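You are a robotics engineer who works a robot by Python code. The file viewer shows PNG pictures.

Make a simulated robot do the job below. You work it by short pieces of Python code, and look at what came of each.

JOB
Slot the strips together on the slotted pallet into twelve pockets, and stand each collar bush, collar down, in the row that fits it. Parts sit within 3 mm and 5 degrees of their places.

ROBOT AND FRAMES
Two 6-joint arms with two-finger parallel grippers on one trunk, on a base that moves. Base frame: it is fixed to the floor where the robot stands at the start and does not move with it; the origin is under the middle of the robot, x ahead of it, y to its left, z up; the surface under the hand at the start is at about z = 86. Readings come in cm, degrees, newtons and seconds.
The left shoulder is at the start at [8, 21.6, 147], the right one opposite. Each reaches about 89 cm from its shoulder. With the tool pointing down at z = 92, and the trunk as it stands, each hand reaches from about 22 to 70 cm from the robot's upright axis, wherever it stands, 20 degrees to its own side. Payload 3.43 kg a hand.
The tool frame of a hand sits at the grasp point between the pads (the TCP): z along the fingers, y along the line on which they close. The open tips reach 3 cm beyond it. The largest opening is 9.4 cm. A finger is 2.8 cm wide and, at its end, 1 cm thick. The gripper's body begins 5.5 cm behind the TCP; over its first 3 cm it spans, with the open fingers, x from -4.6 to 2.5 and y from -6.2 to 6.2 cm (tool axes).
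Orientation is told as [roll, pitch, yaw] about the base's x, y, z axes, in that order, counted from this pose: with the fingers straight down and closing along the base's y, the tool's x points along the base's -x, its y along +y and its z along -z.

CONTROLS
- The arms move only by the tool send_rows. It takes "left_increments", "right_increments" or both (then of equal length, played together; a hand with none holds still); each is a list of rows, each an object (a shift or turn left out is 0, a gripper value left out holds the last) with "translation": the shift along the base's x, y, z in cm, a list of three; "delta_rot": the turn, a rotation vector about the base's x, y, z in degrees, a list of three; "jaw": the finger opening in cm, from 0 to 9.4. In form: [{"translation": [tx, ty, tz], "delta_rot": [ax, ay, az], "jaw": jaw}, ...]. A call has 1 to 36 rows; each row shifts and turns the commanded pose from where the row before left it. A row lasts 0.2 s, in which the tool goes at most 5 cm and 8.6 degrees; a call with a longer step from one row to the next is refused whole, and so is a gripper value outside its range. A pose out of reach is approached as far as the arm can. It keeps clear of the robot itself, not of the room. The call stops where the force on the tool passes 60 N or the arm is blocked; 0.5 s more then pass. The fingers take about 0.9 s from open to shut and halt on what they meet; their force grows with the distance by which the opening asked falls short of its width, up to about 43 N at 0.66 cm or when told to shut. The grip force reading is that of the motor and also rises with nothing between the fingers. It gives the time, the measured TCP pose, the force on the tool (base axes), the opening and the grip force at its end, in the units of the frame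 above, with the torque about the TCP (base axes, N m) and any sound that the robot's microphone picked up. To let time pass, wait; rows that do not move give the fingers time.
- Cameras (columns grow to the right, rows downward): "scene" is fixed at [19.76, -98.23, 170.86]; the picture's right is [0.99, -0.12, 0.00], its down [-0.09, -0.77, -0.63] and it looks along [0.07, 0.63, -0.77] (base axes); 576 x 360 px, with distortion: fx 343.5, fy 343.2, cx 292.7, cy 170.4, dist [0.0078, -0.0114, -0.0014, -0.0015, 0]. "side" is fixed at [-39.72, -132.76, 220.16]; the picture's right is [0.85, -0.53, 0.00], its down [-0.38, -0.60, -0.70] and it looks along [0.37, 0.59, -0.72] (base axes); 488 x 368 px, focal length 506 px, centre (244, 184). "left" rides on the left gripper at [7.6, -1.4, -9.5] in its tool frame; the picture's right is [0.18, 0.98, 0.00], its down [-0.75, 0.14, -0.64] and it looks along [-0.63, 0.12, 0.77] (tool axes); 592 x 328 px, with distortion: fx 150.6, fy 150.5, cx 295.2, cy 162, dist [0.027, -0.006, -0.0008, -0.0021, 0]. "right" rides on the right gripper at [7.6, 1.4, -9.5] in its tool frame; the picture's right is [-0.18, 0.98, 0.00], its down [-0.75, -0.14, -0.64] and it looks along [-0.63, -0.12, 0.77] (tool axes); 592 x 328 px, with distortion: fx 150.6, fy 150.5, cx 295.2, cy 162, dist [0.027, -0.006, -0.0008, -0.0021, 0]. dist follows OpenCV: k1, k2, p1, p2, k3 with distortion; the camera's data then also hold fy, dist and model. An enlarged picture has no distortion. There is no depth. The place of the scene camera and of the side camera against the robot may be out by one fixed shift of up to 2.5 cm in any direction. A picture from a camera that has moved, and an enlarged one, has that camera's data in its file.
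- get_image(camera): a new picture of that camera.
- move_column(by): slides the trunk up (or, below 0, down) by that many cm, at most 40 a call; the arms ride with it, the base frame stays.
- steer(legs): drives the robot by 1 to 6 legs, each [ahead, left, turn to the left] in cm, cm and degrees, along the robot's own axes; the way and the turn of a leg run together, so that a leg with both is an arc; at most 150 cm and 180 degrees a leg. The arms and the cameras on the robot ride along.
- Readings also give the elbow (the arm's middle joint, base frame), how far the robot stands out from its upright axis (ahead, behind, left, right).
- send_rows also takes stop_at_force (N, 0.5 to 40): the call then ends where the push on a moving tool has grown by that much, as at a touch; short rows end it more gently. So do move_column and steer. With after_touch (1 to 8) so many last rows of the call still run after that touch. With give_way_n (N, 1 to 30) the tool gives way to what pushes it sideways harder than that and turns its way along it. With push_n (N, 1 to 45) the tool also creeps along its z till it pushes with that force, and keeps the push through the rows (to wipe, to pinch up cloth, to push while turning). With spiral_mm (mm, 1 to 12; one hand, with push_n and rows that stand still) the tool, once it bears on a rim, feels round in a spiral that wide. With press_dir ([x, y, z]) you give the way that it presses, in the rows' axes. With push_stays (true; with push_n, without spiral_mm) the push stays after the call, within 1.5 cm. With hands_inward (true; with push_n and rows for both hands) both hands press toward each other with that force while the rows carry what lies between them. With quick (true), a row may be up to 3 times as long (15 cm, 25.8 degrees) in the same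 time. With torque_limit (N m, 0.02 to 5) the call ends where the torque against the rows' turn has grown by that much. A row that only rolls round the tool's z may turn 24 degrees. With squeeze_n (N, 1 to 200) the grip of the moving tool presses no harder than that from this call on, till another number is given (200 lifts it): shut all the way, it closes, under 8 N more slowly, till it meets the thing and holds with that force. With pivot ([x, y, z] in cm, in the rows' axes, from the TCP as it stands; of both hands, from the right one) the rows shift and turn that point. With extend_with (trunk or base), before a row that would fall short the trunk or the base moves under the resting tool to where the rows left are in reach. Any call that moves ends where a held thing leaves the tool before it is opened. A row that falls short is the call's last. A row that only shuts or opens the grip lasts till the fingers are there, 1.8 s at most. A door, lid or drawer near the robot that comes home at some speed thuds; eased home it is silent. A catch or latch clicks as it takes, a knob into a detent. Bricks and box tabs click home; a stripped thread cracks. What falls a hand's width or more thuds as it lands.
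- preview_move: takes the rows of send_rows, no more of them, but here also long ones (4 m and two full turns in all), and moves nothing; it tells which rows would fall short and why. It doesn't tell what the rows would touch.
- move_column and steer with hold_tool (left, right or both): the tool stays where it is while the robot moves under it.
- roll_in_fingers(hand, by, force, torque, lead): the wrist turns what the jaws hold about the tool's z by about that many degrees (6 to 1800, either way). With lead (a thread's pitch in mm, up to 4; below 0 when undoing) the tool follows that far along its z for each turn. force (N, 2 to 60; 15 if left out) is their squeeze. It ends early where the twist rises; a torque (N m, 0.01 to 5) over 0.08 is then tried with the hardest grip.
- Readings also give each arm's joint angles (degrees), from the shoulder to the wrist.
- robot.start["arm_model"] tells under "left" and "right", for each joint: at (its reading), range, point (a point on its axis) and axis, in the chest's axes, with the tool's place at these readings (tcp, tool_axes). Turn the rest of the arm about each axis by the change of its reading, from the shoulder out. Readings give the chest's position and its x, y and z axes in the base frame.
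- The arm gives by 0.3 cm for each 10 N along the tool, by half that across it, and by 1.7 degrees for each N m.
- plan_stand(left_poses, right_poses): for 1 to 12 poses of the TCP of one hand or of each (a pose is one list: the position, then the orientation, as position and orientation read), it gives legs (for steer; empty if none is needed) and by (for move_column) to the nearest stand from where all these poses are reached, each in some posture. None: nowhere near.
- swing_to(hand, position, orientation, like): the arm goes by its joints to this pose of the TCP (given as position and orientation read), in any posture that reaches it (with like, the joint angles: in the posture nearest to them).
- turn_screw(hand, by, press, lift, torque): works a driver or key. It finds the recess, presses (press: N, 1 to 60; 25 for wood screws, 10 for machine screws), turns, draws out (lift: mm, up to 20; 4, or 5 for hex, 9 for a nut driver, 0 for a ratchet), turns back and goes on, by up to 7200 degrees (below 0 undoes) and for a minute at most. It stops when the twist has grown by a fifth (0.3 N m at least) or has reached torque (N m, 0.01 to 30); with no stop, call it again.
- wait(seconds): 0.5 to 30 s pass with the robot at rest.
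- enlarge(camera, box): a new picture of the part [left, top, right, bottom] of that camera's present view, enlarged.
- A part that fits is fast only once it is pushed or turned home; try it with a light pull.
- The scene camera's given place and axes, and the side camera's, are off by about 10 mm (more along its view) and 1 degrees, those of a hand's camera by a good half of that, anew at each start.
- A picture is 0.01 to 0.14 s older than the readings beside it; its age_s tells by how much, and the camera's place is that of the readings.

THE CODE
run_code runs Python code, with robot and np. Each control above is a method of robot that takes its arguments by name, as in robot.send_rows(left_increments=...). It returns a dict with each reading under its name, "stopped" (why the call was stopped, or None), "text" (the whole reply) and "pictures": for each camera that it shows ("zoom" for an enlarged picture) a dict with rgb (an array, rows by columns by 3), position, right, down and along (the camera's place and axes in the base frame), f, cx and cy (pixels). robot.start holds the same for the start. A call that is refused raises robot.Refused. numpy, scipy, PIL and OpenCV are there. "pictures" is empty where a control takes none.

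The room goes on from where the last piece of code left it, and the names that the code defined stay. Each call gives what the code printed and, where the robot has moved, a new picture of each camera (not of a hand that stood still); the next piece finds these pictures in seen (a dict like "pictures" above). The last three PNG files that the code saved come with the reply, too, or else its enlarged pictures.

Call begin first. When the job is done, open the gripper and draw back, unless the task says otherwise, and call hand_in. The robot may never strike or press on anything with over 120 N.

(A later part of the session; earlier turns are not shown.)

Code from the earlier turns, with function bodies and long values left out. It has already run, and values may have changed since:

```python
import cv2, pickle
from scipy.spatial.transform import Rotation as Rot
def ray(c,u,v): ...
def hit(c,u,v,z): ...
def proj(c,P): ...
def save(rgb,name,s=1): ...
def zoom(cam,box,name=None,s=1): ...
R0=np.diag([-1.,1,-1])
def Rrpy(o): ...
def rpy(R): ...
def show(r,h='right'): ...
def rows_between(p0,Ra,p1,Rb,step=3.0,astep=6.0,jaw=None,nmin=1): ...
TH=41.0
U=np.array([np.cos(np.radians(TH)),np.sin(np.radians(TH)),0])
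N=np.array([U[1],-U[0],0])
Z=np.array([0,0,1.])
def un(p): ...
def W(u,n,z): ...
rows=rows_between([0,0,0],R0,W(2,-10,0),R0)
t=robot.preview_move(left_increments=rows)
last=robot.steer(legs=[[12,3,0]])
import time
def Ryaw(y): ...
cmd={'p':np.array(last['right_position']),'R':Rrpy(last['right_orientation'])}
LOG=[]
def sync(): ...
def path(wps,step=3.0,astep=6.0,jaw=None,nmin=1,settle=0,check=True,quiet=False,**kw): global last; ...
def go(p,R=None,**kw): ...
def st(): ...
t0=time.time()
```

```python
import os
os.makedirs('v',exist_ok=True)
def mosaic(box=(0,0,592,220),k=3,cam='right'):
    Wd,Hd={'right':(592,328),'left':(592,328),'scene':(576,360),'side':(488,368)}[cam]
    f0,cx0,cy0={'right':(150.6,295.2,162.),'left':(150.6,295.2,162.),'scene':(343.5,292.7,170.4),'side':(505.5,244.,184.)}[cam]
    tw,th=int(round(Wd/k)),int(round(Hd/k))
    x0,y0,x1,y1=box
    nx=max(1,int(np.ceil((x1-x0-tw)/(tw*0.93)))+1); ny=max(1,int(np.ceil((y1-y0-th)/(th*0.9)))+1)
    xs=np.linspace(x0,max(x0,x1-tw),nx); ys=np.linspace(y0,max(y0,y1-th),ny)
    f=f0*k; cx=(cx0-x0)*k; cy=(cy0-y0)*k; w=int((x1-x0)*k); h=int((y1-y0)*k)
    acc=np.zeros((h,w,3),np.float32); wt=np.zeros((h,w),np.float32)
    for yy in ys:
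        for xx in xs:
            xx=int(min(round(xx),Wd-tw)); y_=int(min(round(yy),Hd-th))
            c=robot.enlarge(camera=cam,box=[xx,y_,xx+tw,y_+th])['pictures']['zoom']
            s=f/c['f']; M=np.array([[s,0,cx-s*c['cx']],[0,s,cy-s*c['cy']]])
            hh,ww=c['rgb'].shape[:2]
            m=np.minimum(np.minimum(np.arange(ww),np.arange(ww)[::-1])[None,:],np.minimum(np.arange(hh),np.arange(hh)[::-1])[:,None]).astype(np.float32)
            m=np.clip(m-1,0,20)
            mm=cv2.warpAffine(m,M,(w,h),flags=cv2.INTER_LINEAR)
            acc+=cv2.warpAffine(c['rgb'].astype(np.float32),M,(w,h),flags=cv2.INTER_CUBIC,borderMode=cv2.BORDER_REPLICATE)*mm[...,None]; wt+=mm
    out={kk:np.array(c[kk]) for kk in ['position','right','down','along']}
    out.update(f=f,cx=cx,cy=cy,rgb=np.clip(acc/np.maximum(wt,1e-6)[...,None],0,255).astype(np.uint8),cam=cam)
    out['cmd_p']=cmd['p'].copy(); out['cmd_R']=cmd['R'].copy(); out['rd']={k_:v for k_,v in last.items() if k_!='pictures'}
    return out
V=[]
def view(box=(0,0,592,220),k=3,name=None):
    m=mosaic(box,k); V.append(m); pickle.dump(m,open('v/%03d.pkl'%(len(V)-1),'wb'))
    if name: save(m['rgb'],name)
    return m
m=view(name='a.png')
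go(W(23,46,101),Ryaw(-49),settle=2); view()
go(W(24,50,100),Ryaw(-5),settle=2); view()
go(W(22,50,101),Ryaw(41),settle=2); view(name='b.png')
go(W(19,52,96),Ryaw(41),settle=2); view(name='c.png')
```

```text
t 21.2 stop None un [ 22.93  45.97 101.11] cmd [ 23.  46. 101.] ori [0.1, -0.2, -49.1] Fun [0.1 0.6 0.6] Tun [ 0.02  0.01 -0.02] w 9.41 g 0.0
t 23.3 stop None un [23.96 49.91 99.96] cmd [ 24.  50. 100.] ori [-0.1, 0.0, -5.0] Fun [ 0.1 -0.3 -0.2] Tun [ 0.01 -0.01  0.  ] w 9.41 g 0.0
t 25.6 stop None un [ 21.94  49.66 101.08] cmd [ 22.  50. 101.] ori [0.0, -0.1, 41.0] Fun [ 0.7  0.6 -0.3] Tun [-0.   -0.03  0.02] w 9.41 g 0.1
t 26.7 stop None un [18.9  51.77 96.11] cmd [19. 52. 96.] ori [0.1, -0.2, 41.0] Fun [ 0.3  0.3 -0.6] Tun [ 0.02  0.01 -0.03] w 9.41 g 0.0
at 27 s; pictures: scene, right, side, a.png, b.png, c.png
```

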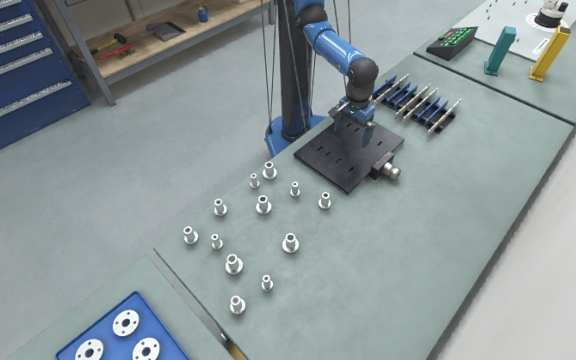

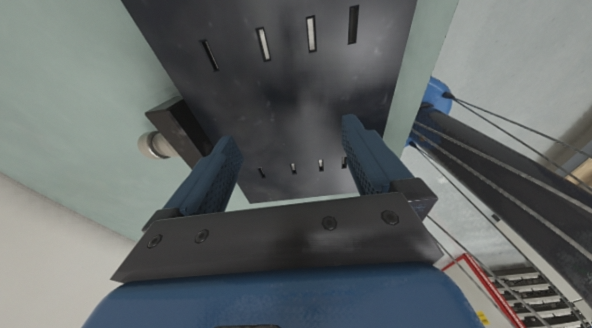

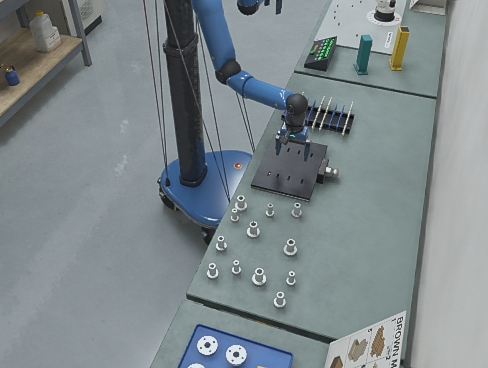

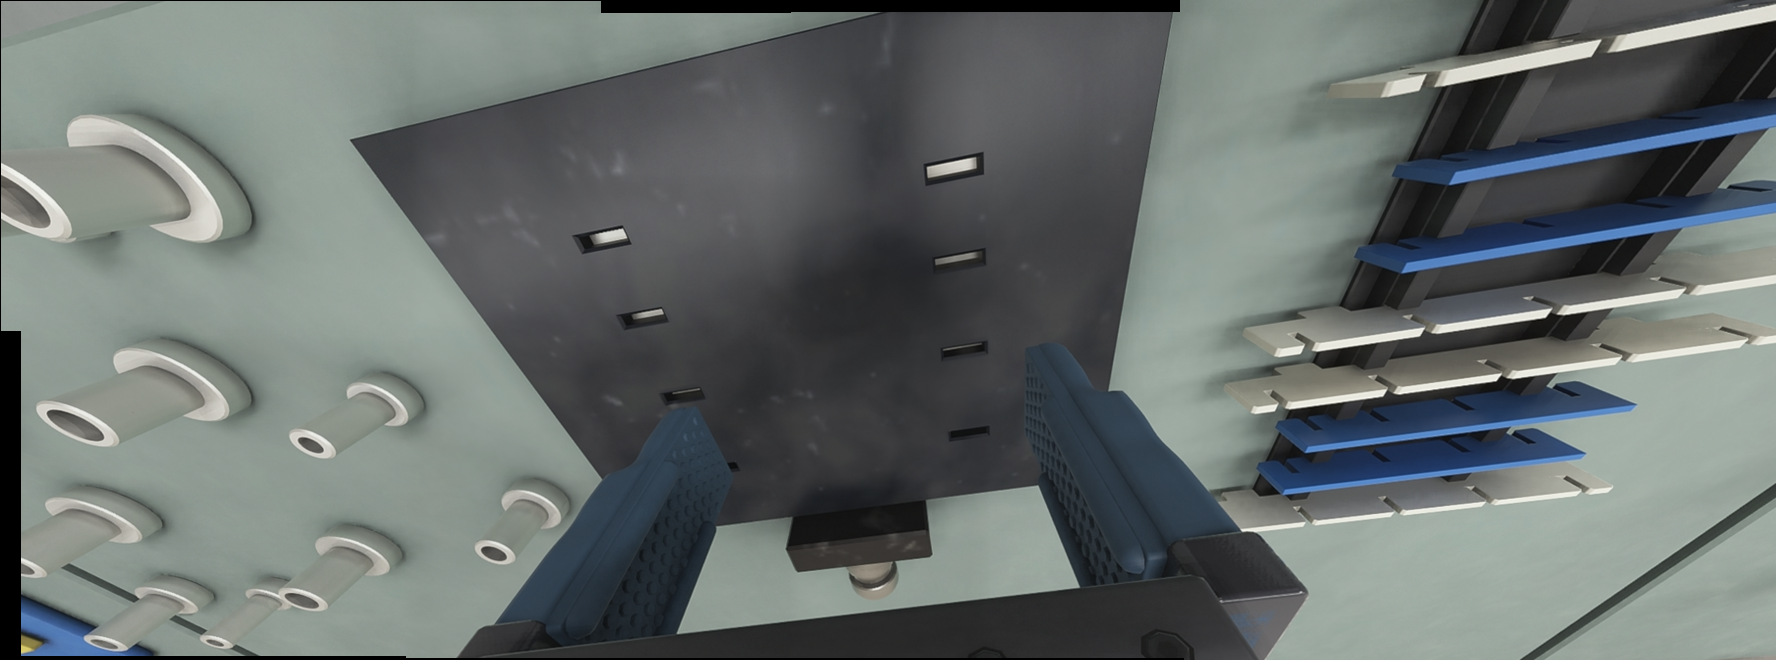

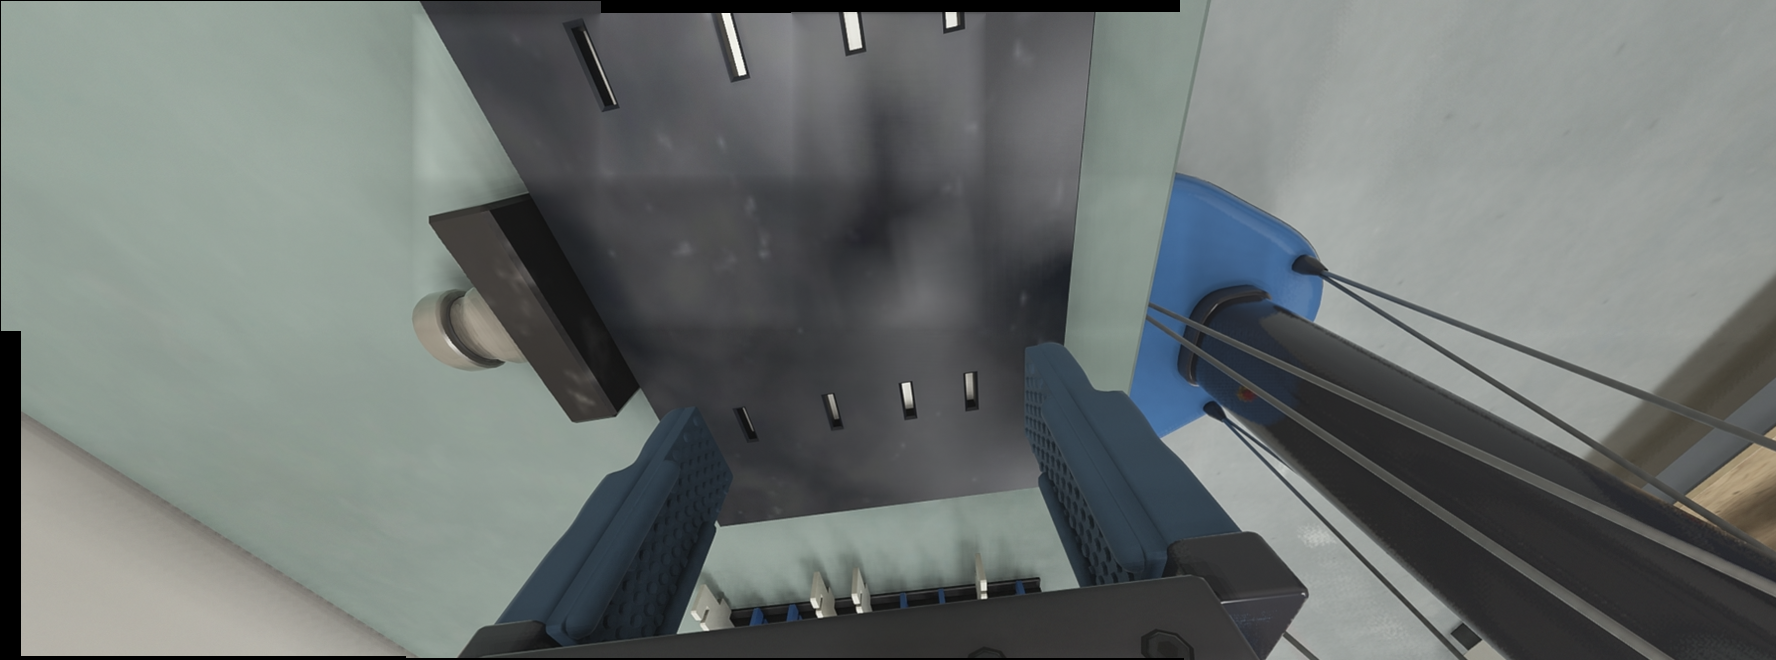

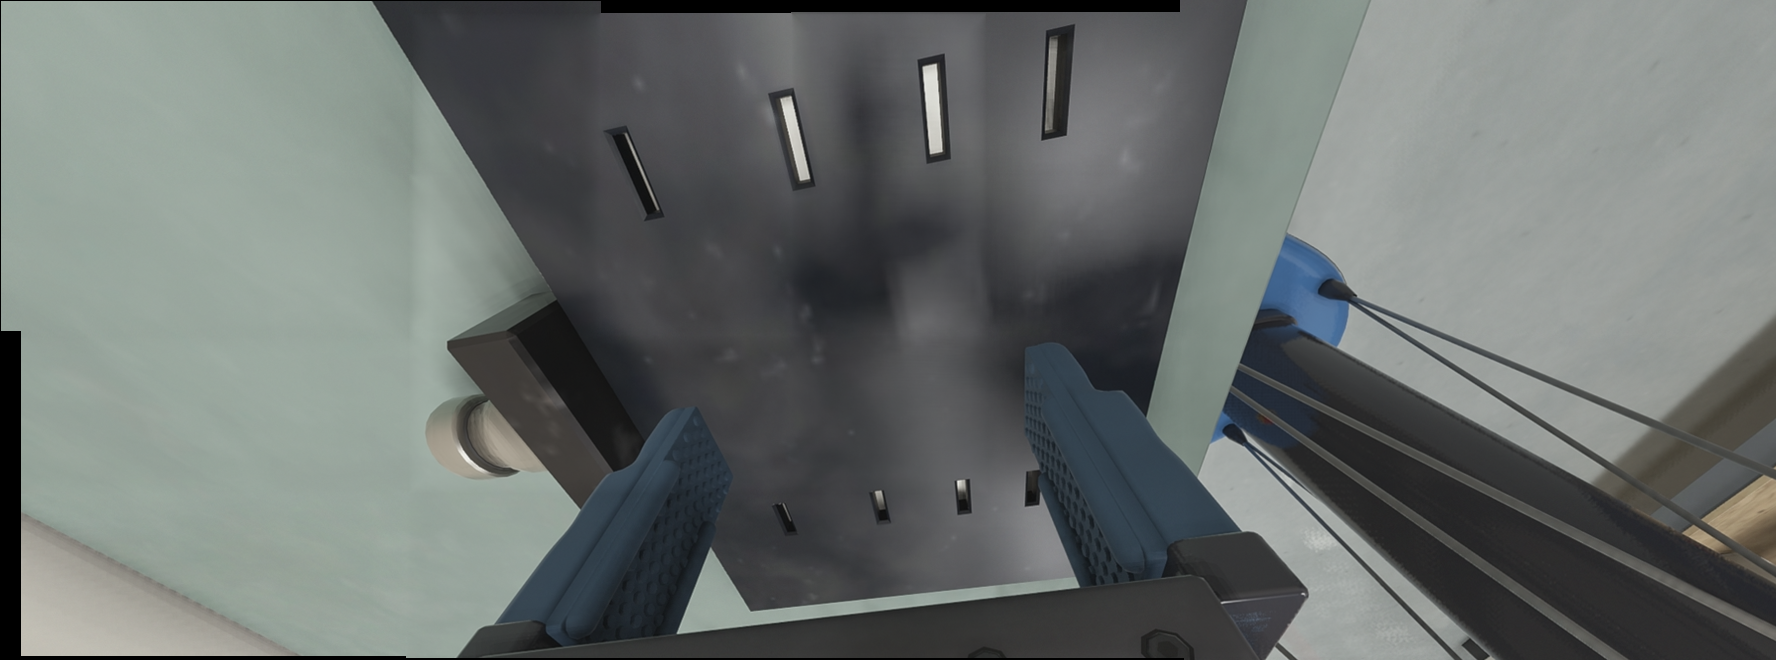

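```python
def Rt(yaw,rx=0,ry=0):
    # yaw, then tilt about the tool's own x / y
    return Ryaw(yaw)@Rot.from_euler('xy',[rx,ry],degrees=True).as_matrix()
BX=(100,0,500,210)
go(W(18,47,99),Ryaw(41),settle=2); view(BX)
go(W(20,47,98),Rt(41,0,15),settle=2); view(BX)
go(W(23,45,99),Ryaw(90),settle=2); view(BX)
go(W(23,45,99),Ryaw(131),settle=2); view(BX,name='a.png')
go(W(19,47,97),Rt(41,-15,0),settle=2); view(BX)
go(W(23,47,97),Rt(-49,0,-10),settle=2); view(BX,name='b.png')
go(W(23,46,96),Ryaw(-49),settle=2); view(BX,name='c.png')
for zz in (87,88):
  print(zz,[un(hit(V[0],*q,zz)).round(2).tolist() for q in [(351,140),(602,239),(643,317),(684,396),(954,168),(959,260),(964,349),(969,433)]])
  print(zz,[un(hit(V[4],*q,zz)).round(2).tolist() for q in [(751,610),(1058,82),(934,108),(792,140),(636,174),(1033,488),(963,496),(880,506),(785,518)]])
```

```text
t 28.0 stop None un [17.96 46.87 99.11] cmd [18. 47. 99.] ori [0.0, -0.1, 41.0] Fun [ 1.  -0.5 -1.1] Tun [ 0.01 -0.    0.02] w 9.41 g 0.0
t 29.0 stop None un [19.67 46.75 97.92] cmd [20. 47. 98.] ori [-0.2, 15.1, 41.0] Fun [-0.3 -0.4  0.5] Tun [ 0.01 -0.01  0.03] w 9.41 g 0.0
t 31.3 stop None un [22.89 44.79 98.99] cmd [23. 45. 99.] ori [0.0, 0.1, 90.0] Fun [ 0.  -0.6 -0.3] Tun [-0.02 -0.01  0.02] w 9.41 g 0.0
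Traceback (most recent call last):
  File "code11", line 9, in <module>
    go(W(23,45,99),Ryaw(131),settle=2); view(BX,name='a.png')
    ~~^^^^^^^^^^^^^^^^^^^^^^^^^^^^^^^^
  File "code9", line 30, in go
    def go(p,R=None,**kw): return path([(p,R)],**kw)
                                  ~~~~^^^^^^^^^^^^^^
  File "code9", line 21, in path
    if 'every row is in reach' not in t: raise RuntimeError(t)
                                         ^^^^^^^^^^^^^^^^^^^^^
RuntimeError: right hand would fall short: row 3, 4, 5, 6, 7 (row 3: joint 6 at its end (1 is at the shoulder); short by 0.1 cm and 6.0 degrees; another posture of the arm reaches the last pose; with extend_with the robot looks for a place from which the rows are in reach)
at 31 s; pictures: scene, right, side, 131_zoom.png, 132_zoom.png, 133_zoom.png
```

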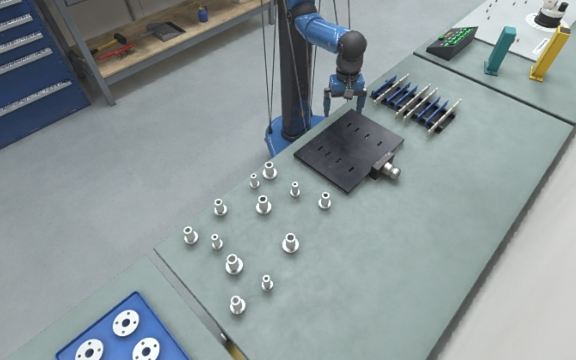

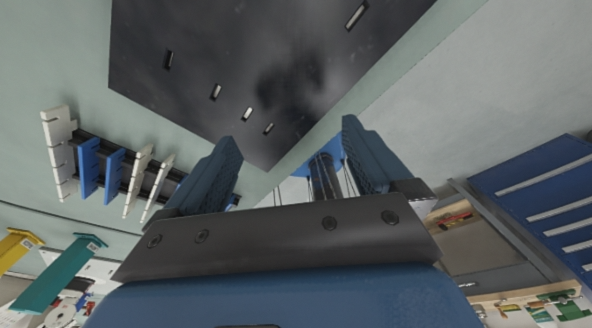

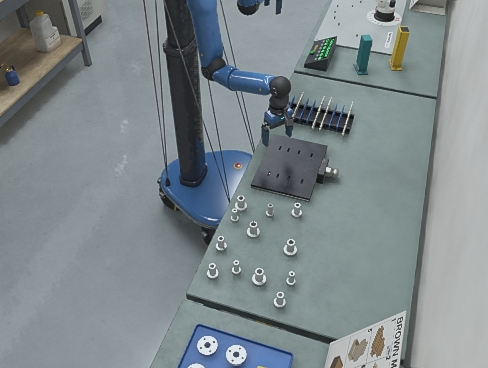

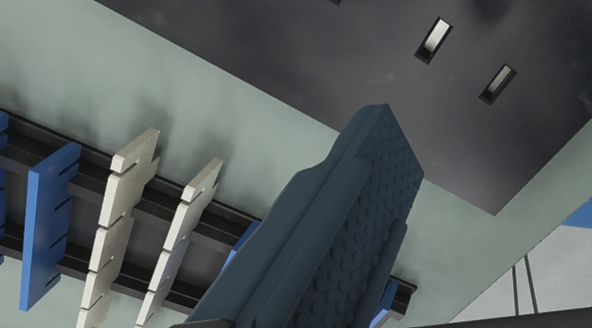

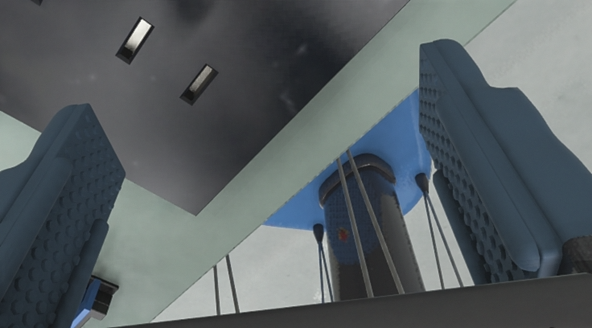

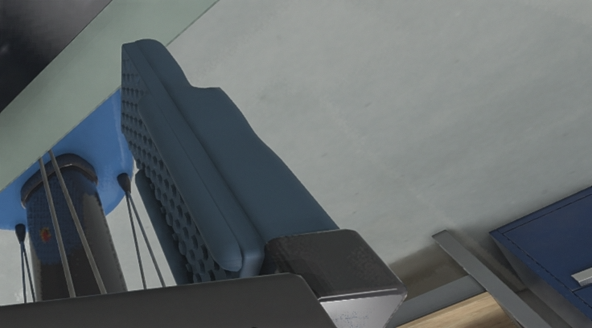

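```python
go(W(19,47,98),Rt(41,-15,0),settle=2); view(BX)
go(W(23,47,97),Rt(-49,0,-10),settle=2); view(BX)
go(W(23,44,96),Ryaw(-49),settle=2); view(BX,name='a.png')
go(W(25,47,98),Ryaw(-100),settle=2); view(BX)
go(W(28,47,98),Ryaw(-139),settle=2); view(BX,name='b.png')
go(W(23,48,98),Ryaw(-210),settle=2); view(BX,name='c.png')
for zz in (87,88):
  print(zz,[un(hit(V[0],*q,zz)).round(2).tolist() for q in [(351,140),(602,239),(643,317),(684,396),(954,168),(959,260),(964,349),(969,433)]])
  print(zz,[un(hit(V[4],*q,zz)).round(2).tolist() for q in [(751,610),(1058,82),(934,108),(792,140),(636,174),(1033,488),(963,496),(880,506),(785,518)]])
```

```text
t 33.6 stop None un [19.03 46.93 98.22] cmd [19. 47. 98.] ori [14.7, 0.1, 40.9] Fun [-0.5  0.2  0. ] Tun [-0.02 -0.01  0.01] w 9.41 g 0.0
t 37.3 stop None un [23.04 46.91 97.16] cmd [23. 47. 97.] ori [0.0, -9.9, -48.9] Fun [-0.6  0.1  0. ] Tun [ 0.04  0.03 -0.01] w 9.41 g 0.1
t 38.2 stop None un [23.14 44.   95.97] cmd [23. 44. 96.] ori [0.0, -0.2, -48.9] Fun [ 0.1 -1.1 -0.3] Tun [ 0.01 -0.    0.02] w 9.41 g 0.0
t 40.5 stop None un [24.96 47.02 98.02] cmd [25. 47. 98.] ori [-0.4, 0.0, -100.1] Fun [ 0.1 -0.1  0. ] Tun [0.   0.   0.02] w 9.41 g 0.0
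t 42.5 stop None un [28.02 46.91 98.09] cmd [28. 47. 98.] ori [-0.2, -0.1, -139.0] Fun [0.  0.1 0.1] Tun [-0.04 -0.    0.01] w 9.41 g 0.0
t 45.4 stop None un [22.92 47.97 98.04] cmd [23. 48. 98.] ori [-0.2, -0.1, 149.7] Fun [0.8 0.2 0.2] Tun [0.   0.03 0.01] w 9.41 g 0.2
87 [[2.78, 39.06, 87.0], [10.74, 44.25, 87.0], [10.72, 47.89, 87.0], [10.67, 52.48, 87.0], [26.93, 44.57, 87.0], [26.84, 48.2, 87.0], [26.75, 52.66, 87.0], [26.64, 58.1, 87.0]]
87 [[35.99, 64.56, 87.0], [11.65, 45.04, 87.0], [11.56, 48.85, 87.0], [11.5, 53.5, 87.0], [11.41, 59.0, 87.0], [28.23, 45.42, 87.0], [28.1, 49.19, 87.0], [27.98, 53.8, 87.0], [27.89, 59.32, 87.0]]
88 [[3.71, 39.19, 88.0], [11.33, 44.16, 88.0], [11.31, 47.64, 88.0], [11.26, 52.03, 88.0], [26.82, 44.47, 88.0], [26.74, 47.94, 88.0], [26.65, 52.2, 88.0], [26.55, 57.41, 88.0]]
88 [[34.66, 63.8, 88.0], [11.63, 45.32, 88.0], [11.54, 48.93, 88.0], [11.49, 53.34, 88.0], [11.4, 58.54, 88.0], [27.31, 45.69, 88.0], [27.19, 49.25, 88.0], [27.08, 53.62, 88.0], [26.99, 58.84, 88.0]]
at 45 s; pictures: scene, right, side, a.png, b.png, c.png
```

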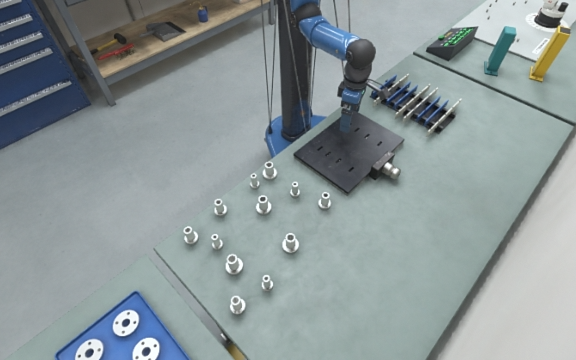

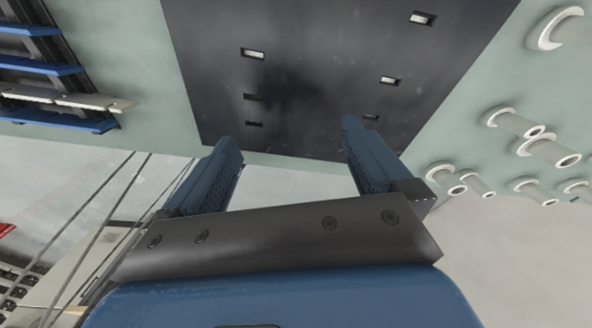

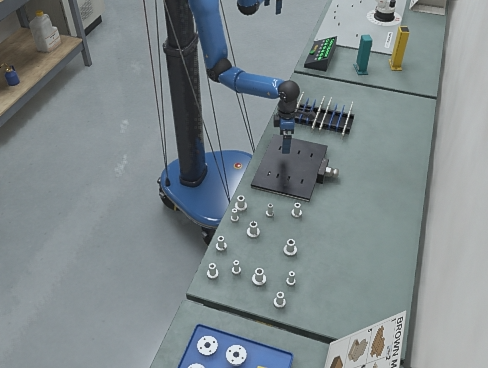

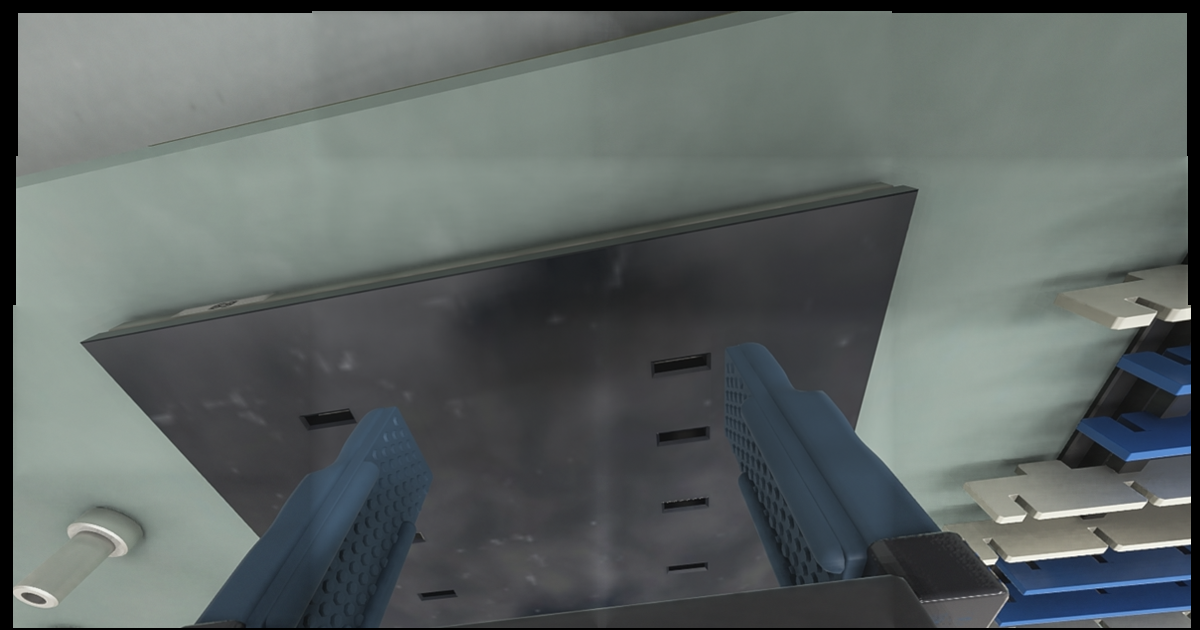

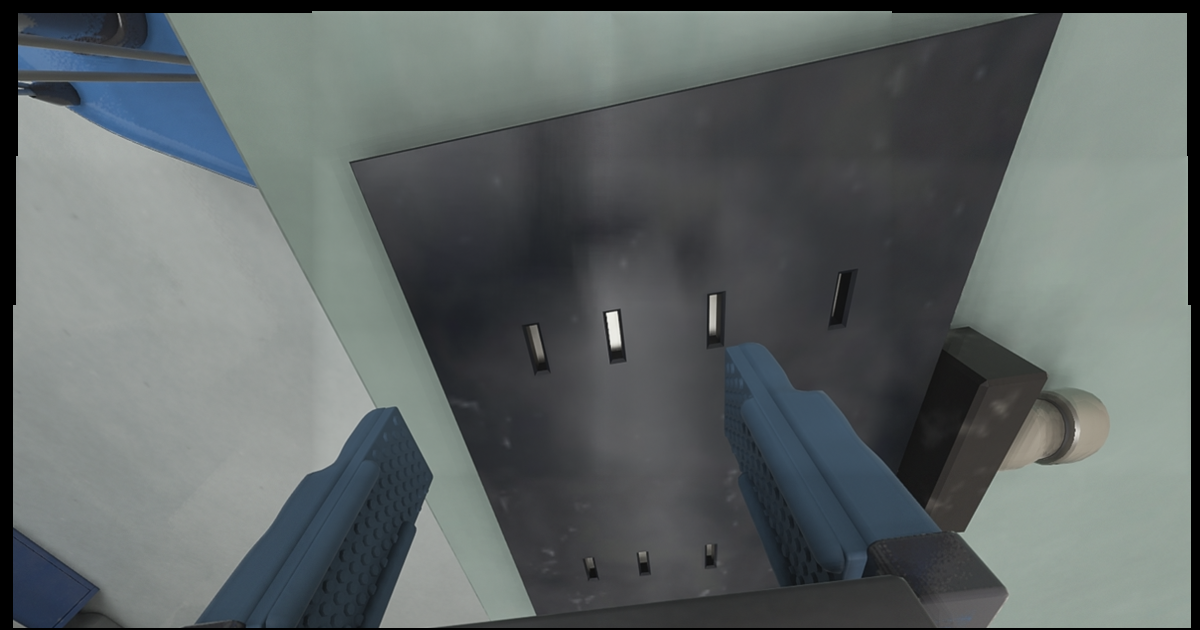

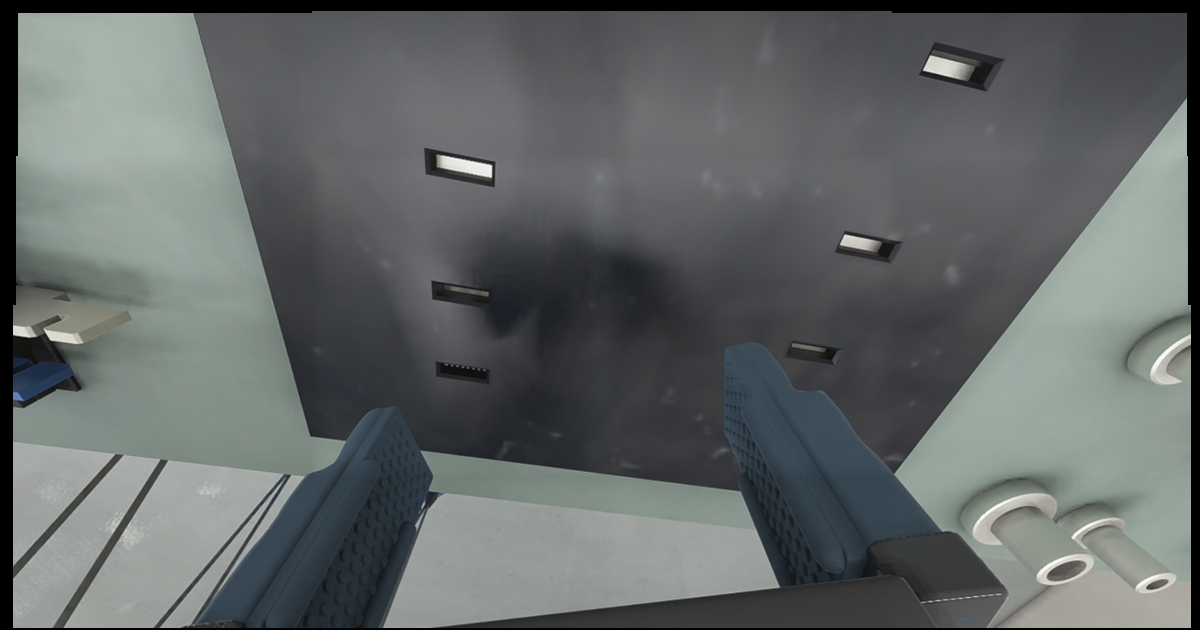

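```python
from scipy.optimize import least_squares
from scipy.ndimage import map_coordinates, gaussian_filter
def camR(c): return np.stack([c['right'],c['down'],c['along']],1)
def ortho(R): u,s,vt=np.linalg.svd(R); return u@vt
Hs=[];ts=[]
for v in V:
    Rr=Rrpy(v['rd']['right_orientation']); Hs.append(Rr.T@camR(v)); ts.append(Rr.T@(v['position']-np.array(v['rd']['right_position'])))
Hn=ortho(np.mean(Hs,0)); tn=np.mean(ts,0); print(Hn.round(4),tn,np.std(ts,0),[np.linalg.norm(Rot.from_matrix(ortho(h)@Hn.T).as_rotvec(degrees=True)).round(2) for h in Hs])
man={0:{(-1,0):(602,239),(-1,1):(643,317),(-1,2):(684,396),(1,0):(954,168),(1,1):(959,260),(1,2):(964,349),(1,3):(969,433)},
4:{(-1,0):(1058,82),(-1,1):(934,108),(-1,2):(792,140),(-1,3):(636,174),(1,1):(963,496),(1,2):(880,506),(1,3):(785,518)},
3:{(-1,3):(592,65),(1,0):(971,391),(1,1):(908,400),(1,2):(833,411),(1,3):(746,424)},
10:{(-1,0):(328,419),(1,0):(681,365),(1,1):(683,436),(1,2):(685,504),(1,3):(687,568),(-1,3):(437,595)},
12:{(1,0):(536,349),(1,1):(614,336),(1,2):(716,320),(1,3):(843,298),(-1,0):(591,568),(-1,1):(643,563),(-1,2):(711,556)},
13:{(1,2):(460,167),(1,1):(461,293),(1,0):(463,372),(-1,2):(961,66),(-1,1):(868,247),(-1,0):(813,353)}}
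def rv(x): return Rot.from_rotvec(x,degrees=True).as_matrix()
def mkcam(v,p,R,he):
    Rc=R@rv(he[3:6])@Hn
    return dict(position=p+R@(tn+he[:3]),right=Rc[:,0],down=Rc[:,1],along=Rc[:,2],f=v['f'],cx=v['cx'],cy=v['cy'])
def frame(o,th):
    eu=np.array([np.cos(np.radians(th)),np.sin(np.radians(th)),0]); return np.array(o,float),np.stack([eu,[eu[1],-eu[0],0],Z],1)
def res0(x):
    he=x[:6]; o,A=frame(W(*x[6:9]),x[9]); a=x[10]; rr=[0,*x[11:14]]
    out=[]
    for j,(i,d) in enumerate(man.items()):
        v=V[i]; e=x[14+6*j:20+6*j]
        c=mkcam(v,np.array(v['rd']['right_position'])+e[:3],rv(e[3:])@Rrpy(v['rd']['right_orientation']),he)
        for (s,k),q in d.items(): out+=list(proj(c,o+A@[s*a,rr[k],0])[0]-q)
        out+=list(e[:3]/0.08)+list(e[3:]/0.1)
    return np.array(out)
x0=np.r_[np.zeros(6),19.3,45,88,40.3,7.8,3.5,7.9,13.1,np.zeros(36)]
s=least_squares(res0,x0); print(s.x[:14].round(3), np.sqrt(np.mean(s.fun**2))); print(s.x[14:].reshape(-1,6).round(2))
X0=s.x.copy()
for q,i in [((351,140),0),((751,610),4),((81,342),10),((918,190),10),((350,162),12),((311,436),13)]:
    v=V[i]; j=list(man).index(i); e=X0[14+6*j:20+6*j]
    c=mkcam(v,np.array(v['rd']['right_position'])+e[:3],rv(e[3:])@Rrpy(v['rd']['right_orientation']),X0[:6])
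    o,A=frame(W(*X0[6:9]),X0[9]); print((A.T@(hit(c,*q,X0[8])-o)).round(2))
```

```text
[[-1.845e-01 -7.534e-01 -6.311e-01]
 [ 9.828e-01 -1.419e-01 -1.180e-01]
 [-7.000e-04 -6.421e-01  7.667e-01]] [ 7.65145611  1.45291428 -9.32388382] [0.12263743 0.1017221  0.07895689] [np.float64(0.1), np.float64(0.13), np.float64(0.13), np.float64(0.2), np.float64(0.04), np.float64(0.08), np.float64(0.13), np.float64(0.14), np.float64(0.05), np.float64(0.17), np.float64(0.2), np.float64(0.19), np.float64(0.11), np.float64(0.13)]
[-2.270800e+01  2.592000e+00 -3.069736e+03  2.230000e+00  7.480000e-01
  1.026350e+02  1.804400e+01  6.150100e+01  3.159135e+03 -5.930400e+01
  7.390000e+00  3.401000e+00  7.651000e+00  1.239200e+01] 11.220078147922427
[[ 0.   -0.    0.01  0.22  0.13  1.3 ]
 [-0.   -0.    0.29  0.1  -0.11  1.82]
 [-0.   -0.    0.06  0.33 -0.07  1.03]
 [ 0.   -0.    0.05  0.32  0.22  0.81]
 [ 0.   -0.    0.12  0.29  0.06  1.11]
 [ 0.    0.01 -0.53  0.24  0.31 -6.07]]
[-14.62  -5.13   0.  ]
[14.89 17.83  0.  ]
[-14.45  -5.15   0.  ]
[14.77 -3.99  0.  ]
[15.01 -3.91  0.  ]
[16.08 -3.94  0.  ]
at 45 s; pictures: none, as the robot has not moved
```

```python
man[13]={(1,2):(460,167),(1,1):(461,293),(1,0):(463,372),(-1,3):(961,66),(-1,2):(868,247),(-1,1):(813,353)}
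def res0b(x): return np.r_[res0(x),x[:3]/0.4,x[3:6]/0.6]
s=least_squares(res0b,x0); print(s.x[:14].round(3), np.sqrt(np.mean(s.fun**2))); print(s.x[14:].reshape(-1,6).round(2))
X0=s.x.copy()
def cam0(i):
    v=V[i]; e=np.zeros(6)
    if i in man: j=list(man).index(i); e=X0[14+6*j:20+6*j]
    return mkcam(v,np.array(v['rd']['right_position'])+e[:3],rv(e[3:])@Rrpy(v['rd']['right_orientation']),X0[:6])
o,A=frame(W(*X0[6:9]),X0[9])
for q,i in [((351,140),0),((751,610),4),((81,342),10),((918,190),10),((350,162),12),((311,436),13),((425,148),13),((495,162),13),((495,187),13),((426,174),13),((918,59),4),((945,54),4),((950,159),4),((927,163),4)]:
    print((A.T@(hit(cam0(i),*q,X0[8])-o)).round(2))
```

```text
[-6.1300e-01  5.6500e-01 -4.0000e-03 -1.9000e-02 -4.1100e-01  1.8800e-01
  1.9888e+01  4.5169e+01  8.8654e+01  3.9636e+01  7.5170e+00  3.4120e+00
  7.6280e+00  1.2642e+01] 0.4930972965841837
[[ 0.04  0.06 -0.01  0.03 -0.03 -0.06]
 [ 0.03 -0.05  0.05 -0.03 -0.02 -0.03]
 [ 0.06 -0.01 -0.01 -0.01 -0.02  0.04]
 [-0.07  0.06  0.01  0.03  0.01 -0.02]
 [-0.02 -0.06 -0.03 -0.02  0.02 -0.02]
 [-0.05 -0.   -0.    0.02 -0.    0.08]]
[-15.    -4.66   0.  ]
[15.05 17.32  0.  ]
[-14.92  -4.68   0.  ]
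[14.95 -4.66  0.  ]
[14.96 -4.66  0.  ]
[15.   -4.72  0.  ]
[8.65 7.97 0.  ]
[6.34 7.96 0.  ]
[6.32 7.25 0.  ]
[8.66 7.24 0.  ]
[-8.62  3.76  0.  ]
[-8.6   3.03  0.  ]
[-6.28  3.07  0.  ]
[-6.29  3.76  0.  ]
at 45 s; pictures: none, as the robot has not moved
```

```python
def gray(v,sig=0.7):
    if '_g' not in v:
        v['_g']=gaussian_filter(v['rgb'].astype(np.float32).mean(2),sig)
        v['_valid']=cv2.erode((v['rgb'].sum(2)>0).astype(np.uint8),np.ones((7,7),np.uint8))>0
    return v['_g']
# finger/body mask in normalised coords (from V[0], jaw fully open)
def n0(pts): return (np.array(pts,float)-[V[0]['cx'],V[0]['cy']])/V[0]['f']
MASK_OPEN=n0([(440,662),(485,612),(600,465),(630,455),(662,402),(703,398),(742,478),(722,530),(690,625),(1068,582),(1030,485),(1017,430),(1017,338),(1062,334),(1100,382),(1128,385),(1160,435),(1245,525),(1275,528),(1318,592),(1275,662),(1275,1100),(440,1100)])
def vmask(v,poly=None):
    gray(v); m=v['_valid'].astype(np.uint8).copy()
    for pl in ([MASK_OPEN] if poly is None else poly):
        cv2.fillPoly(m,[(pl*v['f']+[v['cx'],v['cy']]).astype(np.int32)],0)
    return m>0
def findedges(v,c,P,T,Nout,mask,rng=6,pol=1,thr=1.5,img=None,outer=False):
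    """P 3D pts, T tangents, Nout outward dirs. pol=+1: outside brighter. returns idx, pts2d, normals2d"""
    g=gray(v) if img is None else img
    q=proj(c,P); t=proj(c,P+T*0.01)-q; t/=np.linalg.norm(t,axis=1)[:,None]
    n=np.stack([-t[:,1],t[:,0]],1); sg=np.sign(np.sum((proj(c,P+Nout*0.01)-q)*n,1)); n*=sg[:,None]
    depth=(P-c['position'])@c['along']
    ss=np.arange(-rng-1,rng+1.01,0.25)
    pts=q[:,None,None,:]+ss[None,:,None,None]*n[:,None,None,:]+np.array([-1,0,1.])[None,None,:,None]*t[:,None,None,:]
    prof=map_coordinates(g,[pts[...,1],pts[...,0]],order=1,mode='nearest').mean(2)
    ok=map_coordinates(mask.astype(np.float32),[pts[...,1],pts[...,0]],order=0,cval=0).min((1,2))>0.5
    d=(prof[:,4:]-prof[:,:-4]); sm=ss[2:-2]
    d=np.abs(d) if pol==0 else d*pol
    idx=[];Q=[]
    for i in range(len(P)):
        if not ok[i] or depth[i]<2: continue
        di=d[i]; pk=[j for j in range(1,len(di)-1) if di[j]>=di[j-1] and di[j]>di[j+1] and di[j]>max(thr,0.3*di.max() if not outer else thr)]
        if not pk: continue
        j=max(pk) if outer else max(pk,key=lambda j:di[j]*np.exp(-(sm[j]/rng)**2))
        lo,hi=max(0,j-3),min(len(di),j+4); w=np.clip(di[lo:hi]-0.5*di[j],0,None)
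        idx.append(i); Q.append(q[i]+n[i]*(w@sm[lo:hi])/w.sum())
    idx=np.array(idx,int)
    return idx,np.array(Q).reshape(-1,2),n[idx]
def pal_edges(g):
    # g: a, r1,r2,r3, L, w, hu, n0,n1, du
    a,r1,r2,r3,L,w,hu,e0,e1,du=g; P=[];T=[];No=[];kind=[]
    for s_ in(-1,1):
        for r in(0,r1,r2,r3):
            for sg in(-1,1):
                for t in np.linspace(-.8,.8,6): P.append([s_*a+t*L/2,r+sg*w/2,0]);T.append([1,0,0]);No.append([0,sg,0]);kind.append(0)
                for t in np.linspace(-.45,.45,3): P.append([s_*a+sg*L/2,r+t*w/2,0]);T.append([0,1,0]);No.append([sg,0,0]);kind.append(0)
        for t in np.linspace(.03,.97,20): P.append([du+s_*hu,e0+t*(e1-e0),0]);T.append([0,1,0]);No.append([s_,0,0]);kind.append(1)
    for t in np.linspace(-.97,.97,24):
        P.append([du+t*hu,e0,0]);T.append([1,0,0]);No.append([0,-1,0]);kind.append(1)
        if abs(t)>0.45: P.append([du+t*hu,e1,0]);T.append([1,0,0]);No.append([0,1,0]);kind.append(1)
    return np.array(P,float),np.array(T,float),np.array(No,float),np.array(kind)
def camfrom(v,p,Rc): return dict(position=p,right=Rc[:,0],down=Rc[:,1],along=Rc[:,2],f=v['f'],cx=v['cx'],cy=v['cy'])
def pert(c,e): return camfrom(c,c['position']+e[:3],rv(e[3:])@camR(c))
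G=np.array([7.5,3.41,7.62,12.62,2.32,.72,15,-4.68,17.32,0])
def pal_obs(v,c,o,A,G,mask,rng):
    P,T,No,kind=pal_edges(G); Pw=o+P@A.T; Nw=No@A.T
    idx,Q,n=findedges(v,c,Pw,T@A.T,Nw,mask,rng=rng,pol=1,thr=2.5)
    # outer edges only where the side face is hidden
    keep=(kind[idx]==0)|(np.sum((c['position']-Pw[idx])*Nw[idx],1)<-0.5)
    return idx[keep],Q[keep],n[keep]
def fitpose(v,c,o,A,G,mask,rngs=(8,4,2.5),pp=0.3,pa=0.4):
    c0=c; e=np.zeros(6)
    P=pal_edges(G)[0]@A.T+o
    for rng in rngs:
        idx,Q,n=pal_obs(v,pert(c0,e),o,A,G,mask,rng)
        f=lambda e: np.r_[np.sum((proj(pert(c0,e),P[idx])-Q)*n,1),0.3*e[:3]/pp,0.3*e[3:]/pa]
        s=least_squares(f,e,loss='cauchy',f_scale=rng/6); e=s.x
    return pert(c0,e),(idx,Q,n),np.median(np.abs(s.fun[:-6]))
CAM=[];OBS=[]
for i,v in enumerate(V):
    c,ob,r=fitpose(v,cam0(i),o,A,G,vmask(v)); CAM.append(c);OBS.append(ob); print(i,len(ob[0]),round(r,2),(c['position']-cam0(i)['position']).round(2))
def resG(x):
    g=np.r_[7.5,x[:9]]; P=pal_edges(g)[0]@A.T+o; out=[]
    for i,(idx,Q,n) in enumerate(OBS): out.append(np.sum((proj(pert(CAM[i],x[9+6*i:15+6*i]),P[idx])-Q)*n,1))
    out.append(x[9:]*0.05)
    return np.concatenate(out)
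for it in range(2):
    s=least_squares(resG,np.r_[G[1:],np.zeros(6*len(V))],loss='cauchy',f_scale=0.4)
    G=np.r_[7.5,s.x[:9]]; CAM=[pert(CAM[i],s.x[9+6*i:15+6*i]) for i in range(len(V))]
    OBS=[pal_obs(V[i],CAM[i],o,A,G,vmask(V[i]),2.5) for i in range(len(V))]
    print(G.round(3),np.median(np.abs(s.fun)))
```

```text
0 159 0.27 [-0.01 -0.01 -0.05]
1 138 0.26 [ 0.05  0.05 -0.05]
2 172 0.26 [ 0.02  0.03 -0.01]
3 138 0.21 [-0.01 -0.1  -0.04]
4 159 0.23 [ 0.01 -0.03 -0.02]
5 155 0.27 [-0.11  0.03 -0.07]
6 149 0.2 [0.04 0.08 0.08]
7 132 0.21 [ 0.04 -0.06 -0.06]
8 146 0.24 [-0.12  0.14 -0.05]
9 133 0.26 [ 0.05 -0.08 -0.14]
10 118 0.21 [-0.02 -0.05  0.09]
11 148 0.19 [-0.03  0.13 -0.06]
12 143 0.17 [-0.05  0.07 -0.01]
13 142 0.22 [ 0.01  0.03 -0.04]
[ 7.5000e+00  3.3980e+00  7.5990e+00  1.2599e+01  2.3340e+00  7.3500e-01
  1.4957e+01 -4.6880e+00  1.7239e+01  9.0000e-03] 0.1164761072053455
[ 7.5000e+00  3.3990e+00  7.5990e+00  1.2599e+01  2.3350e+00  7.3500e-01
  1.4958e+01 -4.6890e+00  1.7239e+01  9.0000e-03] 0.1161903367885321
at 45 s; pictures: none, as the robot has not moved
```

```python
def src(v,kind):
    if kind=='cmd': return v['cmd_p'],v['cmd_R']
    if kind=='tcp': return np.array(v['rd']['right_position']),Rrpy(v['rd']['right_orientation'])
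    R=ortho(camR(v))@Hn.T; return v['position']-R@tn,R
def resHE(x,kind,raw=False):
    out=[]
    for v,c in zip(V,CAM):
        p,R=src(v,kind); Rw=rv(x[9:12]); pc=Rw@(c['position']-o)+o+x[6:9]; Rc=Rw@camR(c)
        Rt_=Rc@(rv(x[3:6])@Hn).T; pt=pc-Rt_@(tn+x[:3])
        out.append(np.r_[un(pt-p),un(Rot.from_matrix(Rt_@R.T).as_rotvec(degrees=True))])
    out=np.array(out)
    return out if raw else np.r_[(out/[.07,.07,.07,.1,.1,.1]).ravel(),x[2]/0.5]
np.set_printoptions(suppress=True,linewidth=150)
for kind in ['cmd','tcp','cam']:
    s=least_squares(resHE,np.r_[X0[:6],np.zeros(6)],args=(kind,)); r=resHE(s.x,kind,True)
    print(kind,s.x.round(3),'cam in tool',(tn+s.x[:3]).round(3),'std',r.std(0).round(3)); print(r.round(2))
```

```text
cmd [-0.596  0.652  0.612 -0.078 -0.479  0.333  0.107 -0.049 -0.603 -0.082 -0.065 -0.152] cam in tool [ 7.056  2.105 -8.712] std [0.061 0.047 0.061 0.128 0.131 0.108]
[[-0.03 -0.   -0.07 -0.13  0.17 -0.02]
 [-0.01  0.06 -0.01 -0.11  0.21 -0.02]
 [-0.07  0.09 -0.06  0.07 -0.12 -0.04]
 [-0.01 -0.1   0.03  0.05  0.04  0.1 ]
 [-0.1   0.    0.11  0.22  0.08  0.04]
 [-0.06 -0.02  0.05 -0.01  0.09  0.04]
 [-0.08 -0.06 -0.01 -0.06 -0.19 -0.05]
 [ 0.07  0.01 -0.04 -0.08 -0.12  0.22]
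 [ 0.11  0.05  0.14 -0.3  -0.06 -0.09]
 [-0.    0.01 -0.02  0.13  0.09  0.07]
 [ 0.1   0.03 -0.02 -0.01  0.04  0.12]
 [ 0.04 -0.01 -0.08  0.14 -0.23 -0.17]
 [ 0.01 -0.04  0.02  0.09 -0.09  0.04]
 [ 0.01 -0.03 -0.03  0.01  0.11 -0.2 ]]
tcp [-0.589  0.506  0.341 -0.164 -0.411 -0.024 -0.007 -0.04  -0.289 -0.059 -0.058  0.178] cam in tool [ 7.063  1.959 -8.982] std [0.06  0.054 0.06  0.063 0.048 0.076]
[[ 0.06  0.   -0.05  0.02 -0.   -0.05]
 [ 0.07  0.   -0.06  0.05  0.04  0.05]
 [-0.02  0.02  0.04  0.05 -0.05 -0.07]
 [ 0.01  0.06  0.   -0.01  0.02  0.07]
 [-0.04  0.07  0.05  0.06 -0.04  0.01]
 [-0.08 -0.04 -0.01 -0.07  0.07  0.02]
 [ 0.12  0.02  0.13 -0.02 -0.01 -0.09]
 [ 0.03  0.07  0.03  0.02  0.06  0.19]
 [ 0.01 -0.1   0.   -0.06  0.03 -0.02]
 [-0.02  0.06 -0.12 -0.02  0.08 -0.07]
 [-0.05 -0.06  0.07  0.14 -0.03 -0.01]
 [ 0.07 -0.06 -0.05 -0.13 -0.08 -0.1 ]
 [-0.09  0.01 -0.02 -0.01 -0.05  0.01]
 [-0.06 -0.07 -0.02 -0.03  0.02  0.07]]
cam [-0.542  0.505  0.344 -0.17  -0.404 -0.213 -0.113  0.02  -0.291 -0.044 -0.05   0.367] cam in tool [ 7.109  1.958 -8.98 ] std [0.06  0.064 0.049 0.056 0.05  0.064]
[[ 0.01  0.1  -0.   -0.05  0.01 -0.01]
 [ 0.09  0.15 -0.01 -0.02 -0.01 -0.03]
 [-0.   -0.04 -0.    0.01  0.03  0.02]
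 [-0.04 -0.01 -0.01 -0.    0.02 -0.12]
 [-0.   -0.07 -0.12  0.11 -0.03  0.  ]
 [-0.03 -0.02 -0.02 -0.09  0.07 -0.06]
 [-0.1  -0.02  0.   -0.02 -0.08  0.01]
 [ 0.12  0.06  0.02  0.02 -0.01  0.08]
 [-0.03  0.01  0.03 -0.04 -0.05  0.02]
 [-0.06 -0.1  -0.06  0.09  0.07  0.06]
 [ 0.07  0.01  0.09  0.   -0.1   0.1 ]
 [-0.04 -0.04  0.03 -0.1  -0.    0.08]
 [-0.04  0.01 -0.02 -0.01  0.   -0.08]
 [ 0.06 -0.03  0.06  0.03  0.07 -0.05]]
at 45 s; pictures: none, as the robot has not moved
```

```python
s=least_squares(resHE,np.r_[X0[:6],np.zeros(6)],args=('tcp',)); HE=s.x[:6].copy()
oP,AP=frame(o+s.x[6:9],X0[9]+s.x[11]); THP=X0[9]+s.x[11]; print(un(oP),THP)
def P2W(*p): return oP+AP@np.array(p,float).reshape(3)
def W2P(p): return (np.array(p)-oP)@AP
def camnom(v):
    p1,R1=src(v,'tcp'); return mkcam(v,p1,R1,HE)
def toolfromcam(c):
    R=camR(c)@(rv(HE[3:6])@Hn).T; return c['position']-R@(tn+HE[:3]),R
path([(W(25,47,101),Ryaw(-120)),(W(36,46,102),Ryaw(-50))],settle=2); view()
go(W(50,42,101),Ryaw(-50),settle=2); view(name='a.png')
go(W(50,54,101),Ryaw(-50),settle=2); view(name='b.png')
go(W(46,54,102),Ryaw(40),settle=2); view(name='c.png')
print(len(V))
```

```text
[19.85643744 45.19507813 88.36575131] 39.813656651844994
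t 51.5 stop None un [ 35.87  45.89 101.85] cmd [ 36.  46. 102.] ori [-0.3, -0.3, -50.1] Fun [ 0.1 -0.2 -0.6] Tun [-0.   -0.01 -0.05] w 9.41 g 0.2
t 53.2 stop None un [ 49.67  41.92 100.93] cmd [ 50.  42. 101.] ori [-0.2, -0.3, -50.1] Fun [ 0.4 -0.  -0.5] Tun [ 0.01 -0.01  0.01] w 9.41 g 0.2
t 54.8 stop None un [ 49.68  53.84 101.17] cmd [ 50.  54. 101.] ori [-0.2, -0.3, -50.1] Fun [-0.9  0.6 -0.2] Tun [0.   0.   0.01] w 9.41 g 0.0
t 58.2 stop None un [ 46.03  53.84 102.06] cmd [ 46.  54. 102.] ori [-0.3, 0.0, 40.1] Fun [ 0.5 -0.3  0.5] Tun [0.02 0.05 0.01] w 9.41 g 0.0
18
at 58 s; pictures: scene, right, side, a.png, b.png, c.png
```

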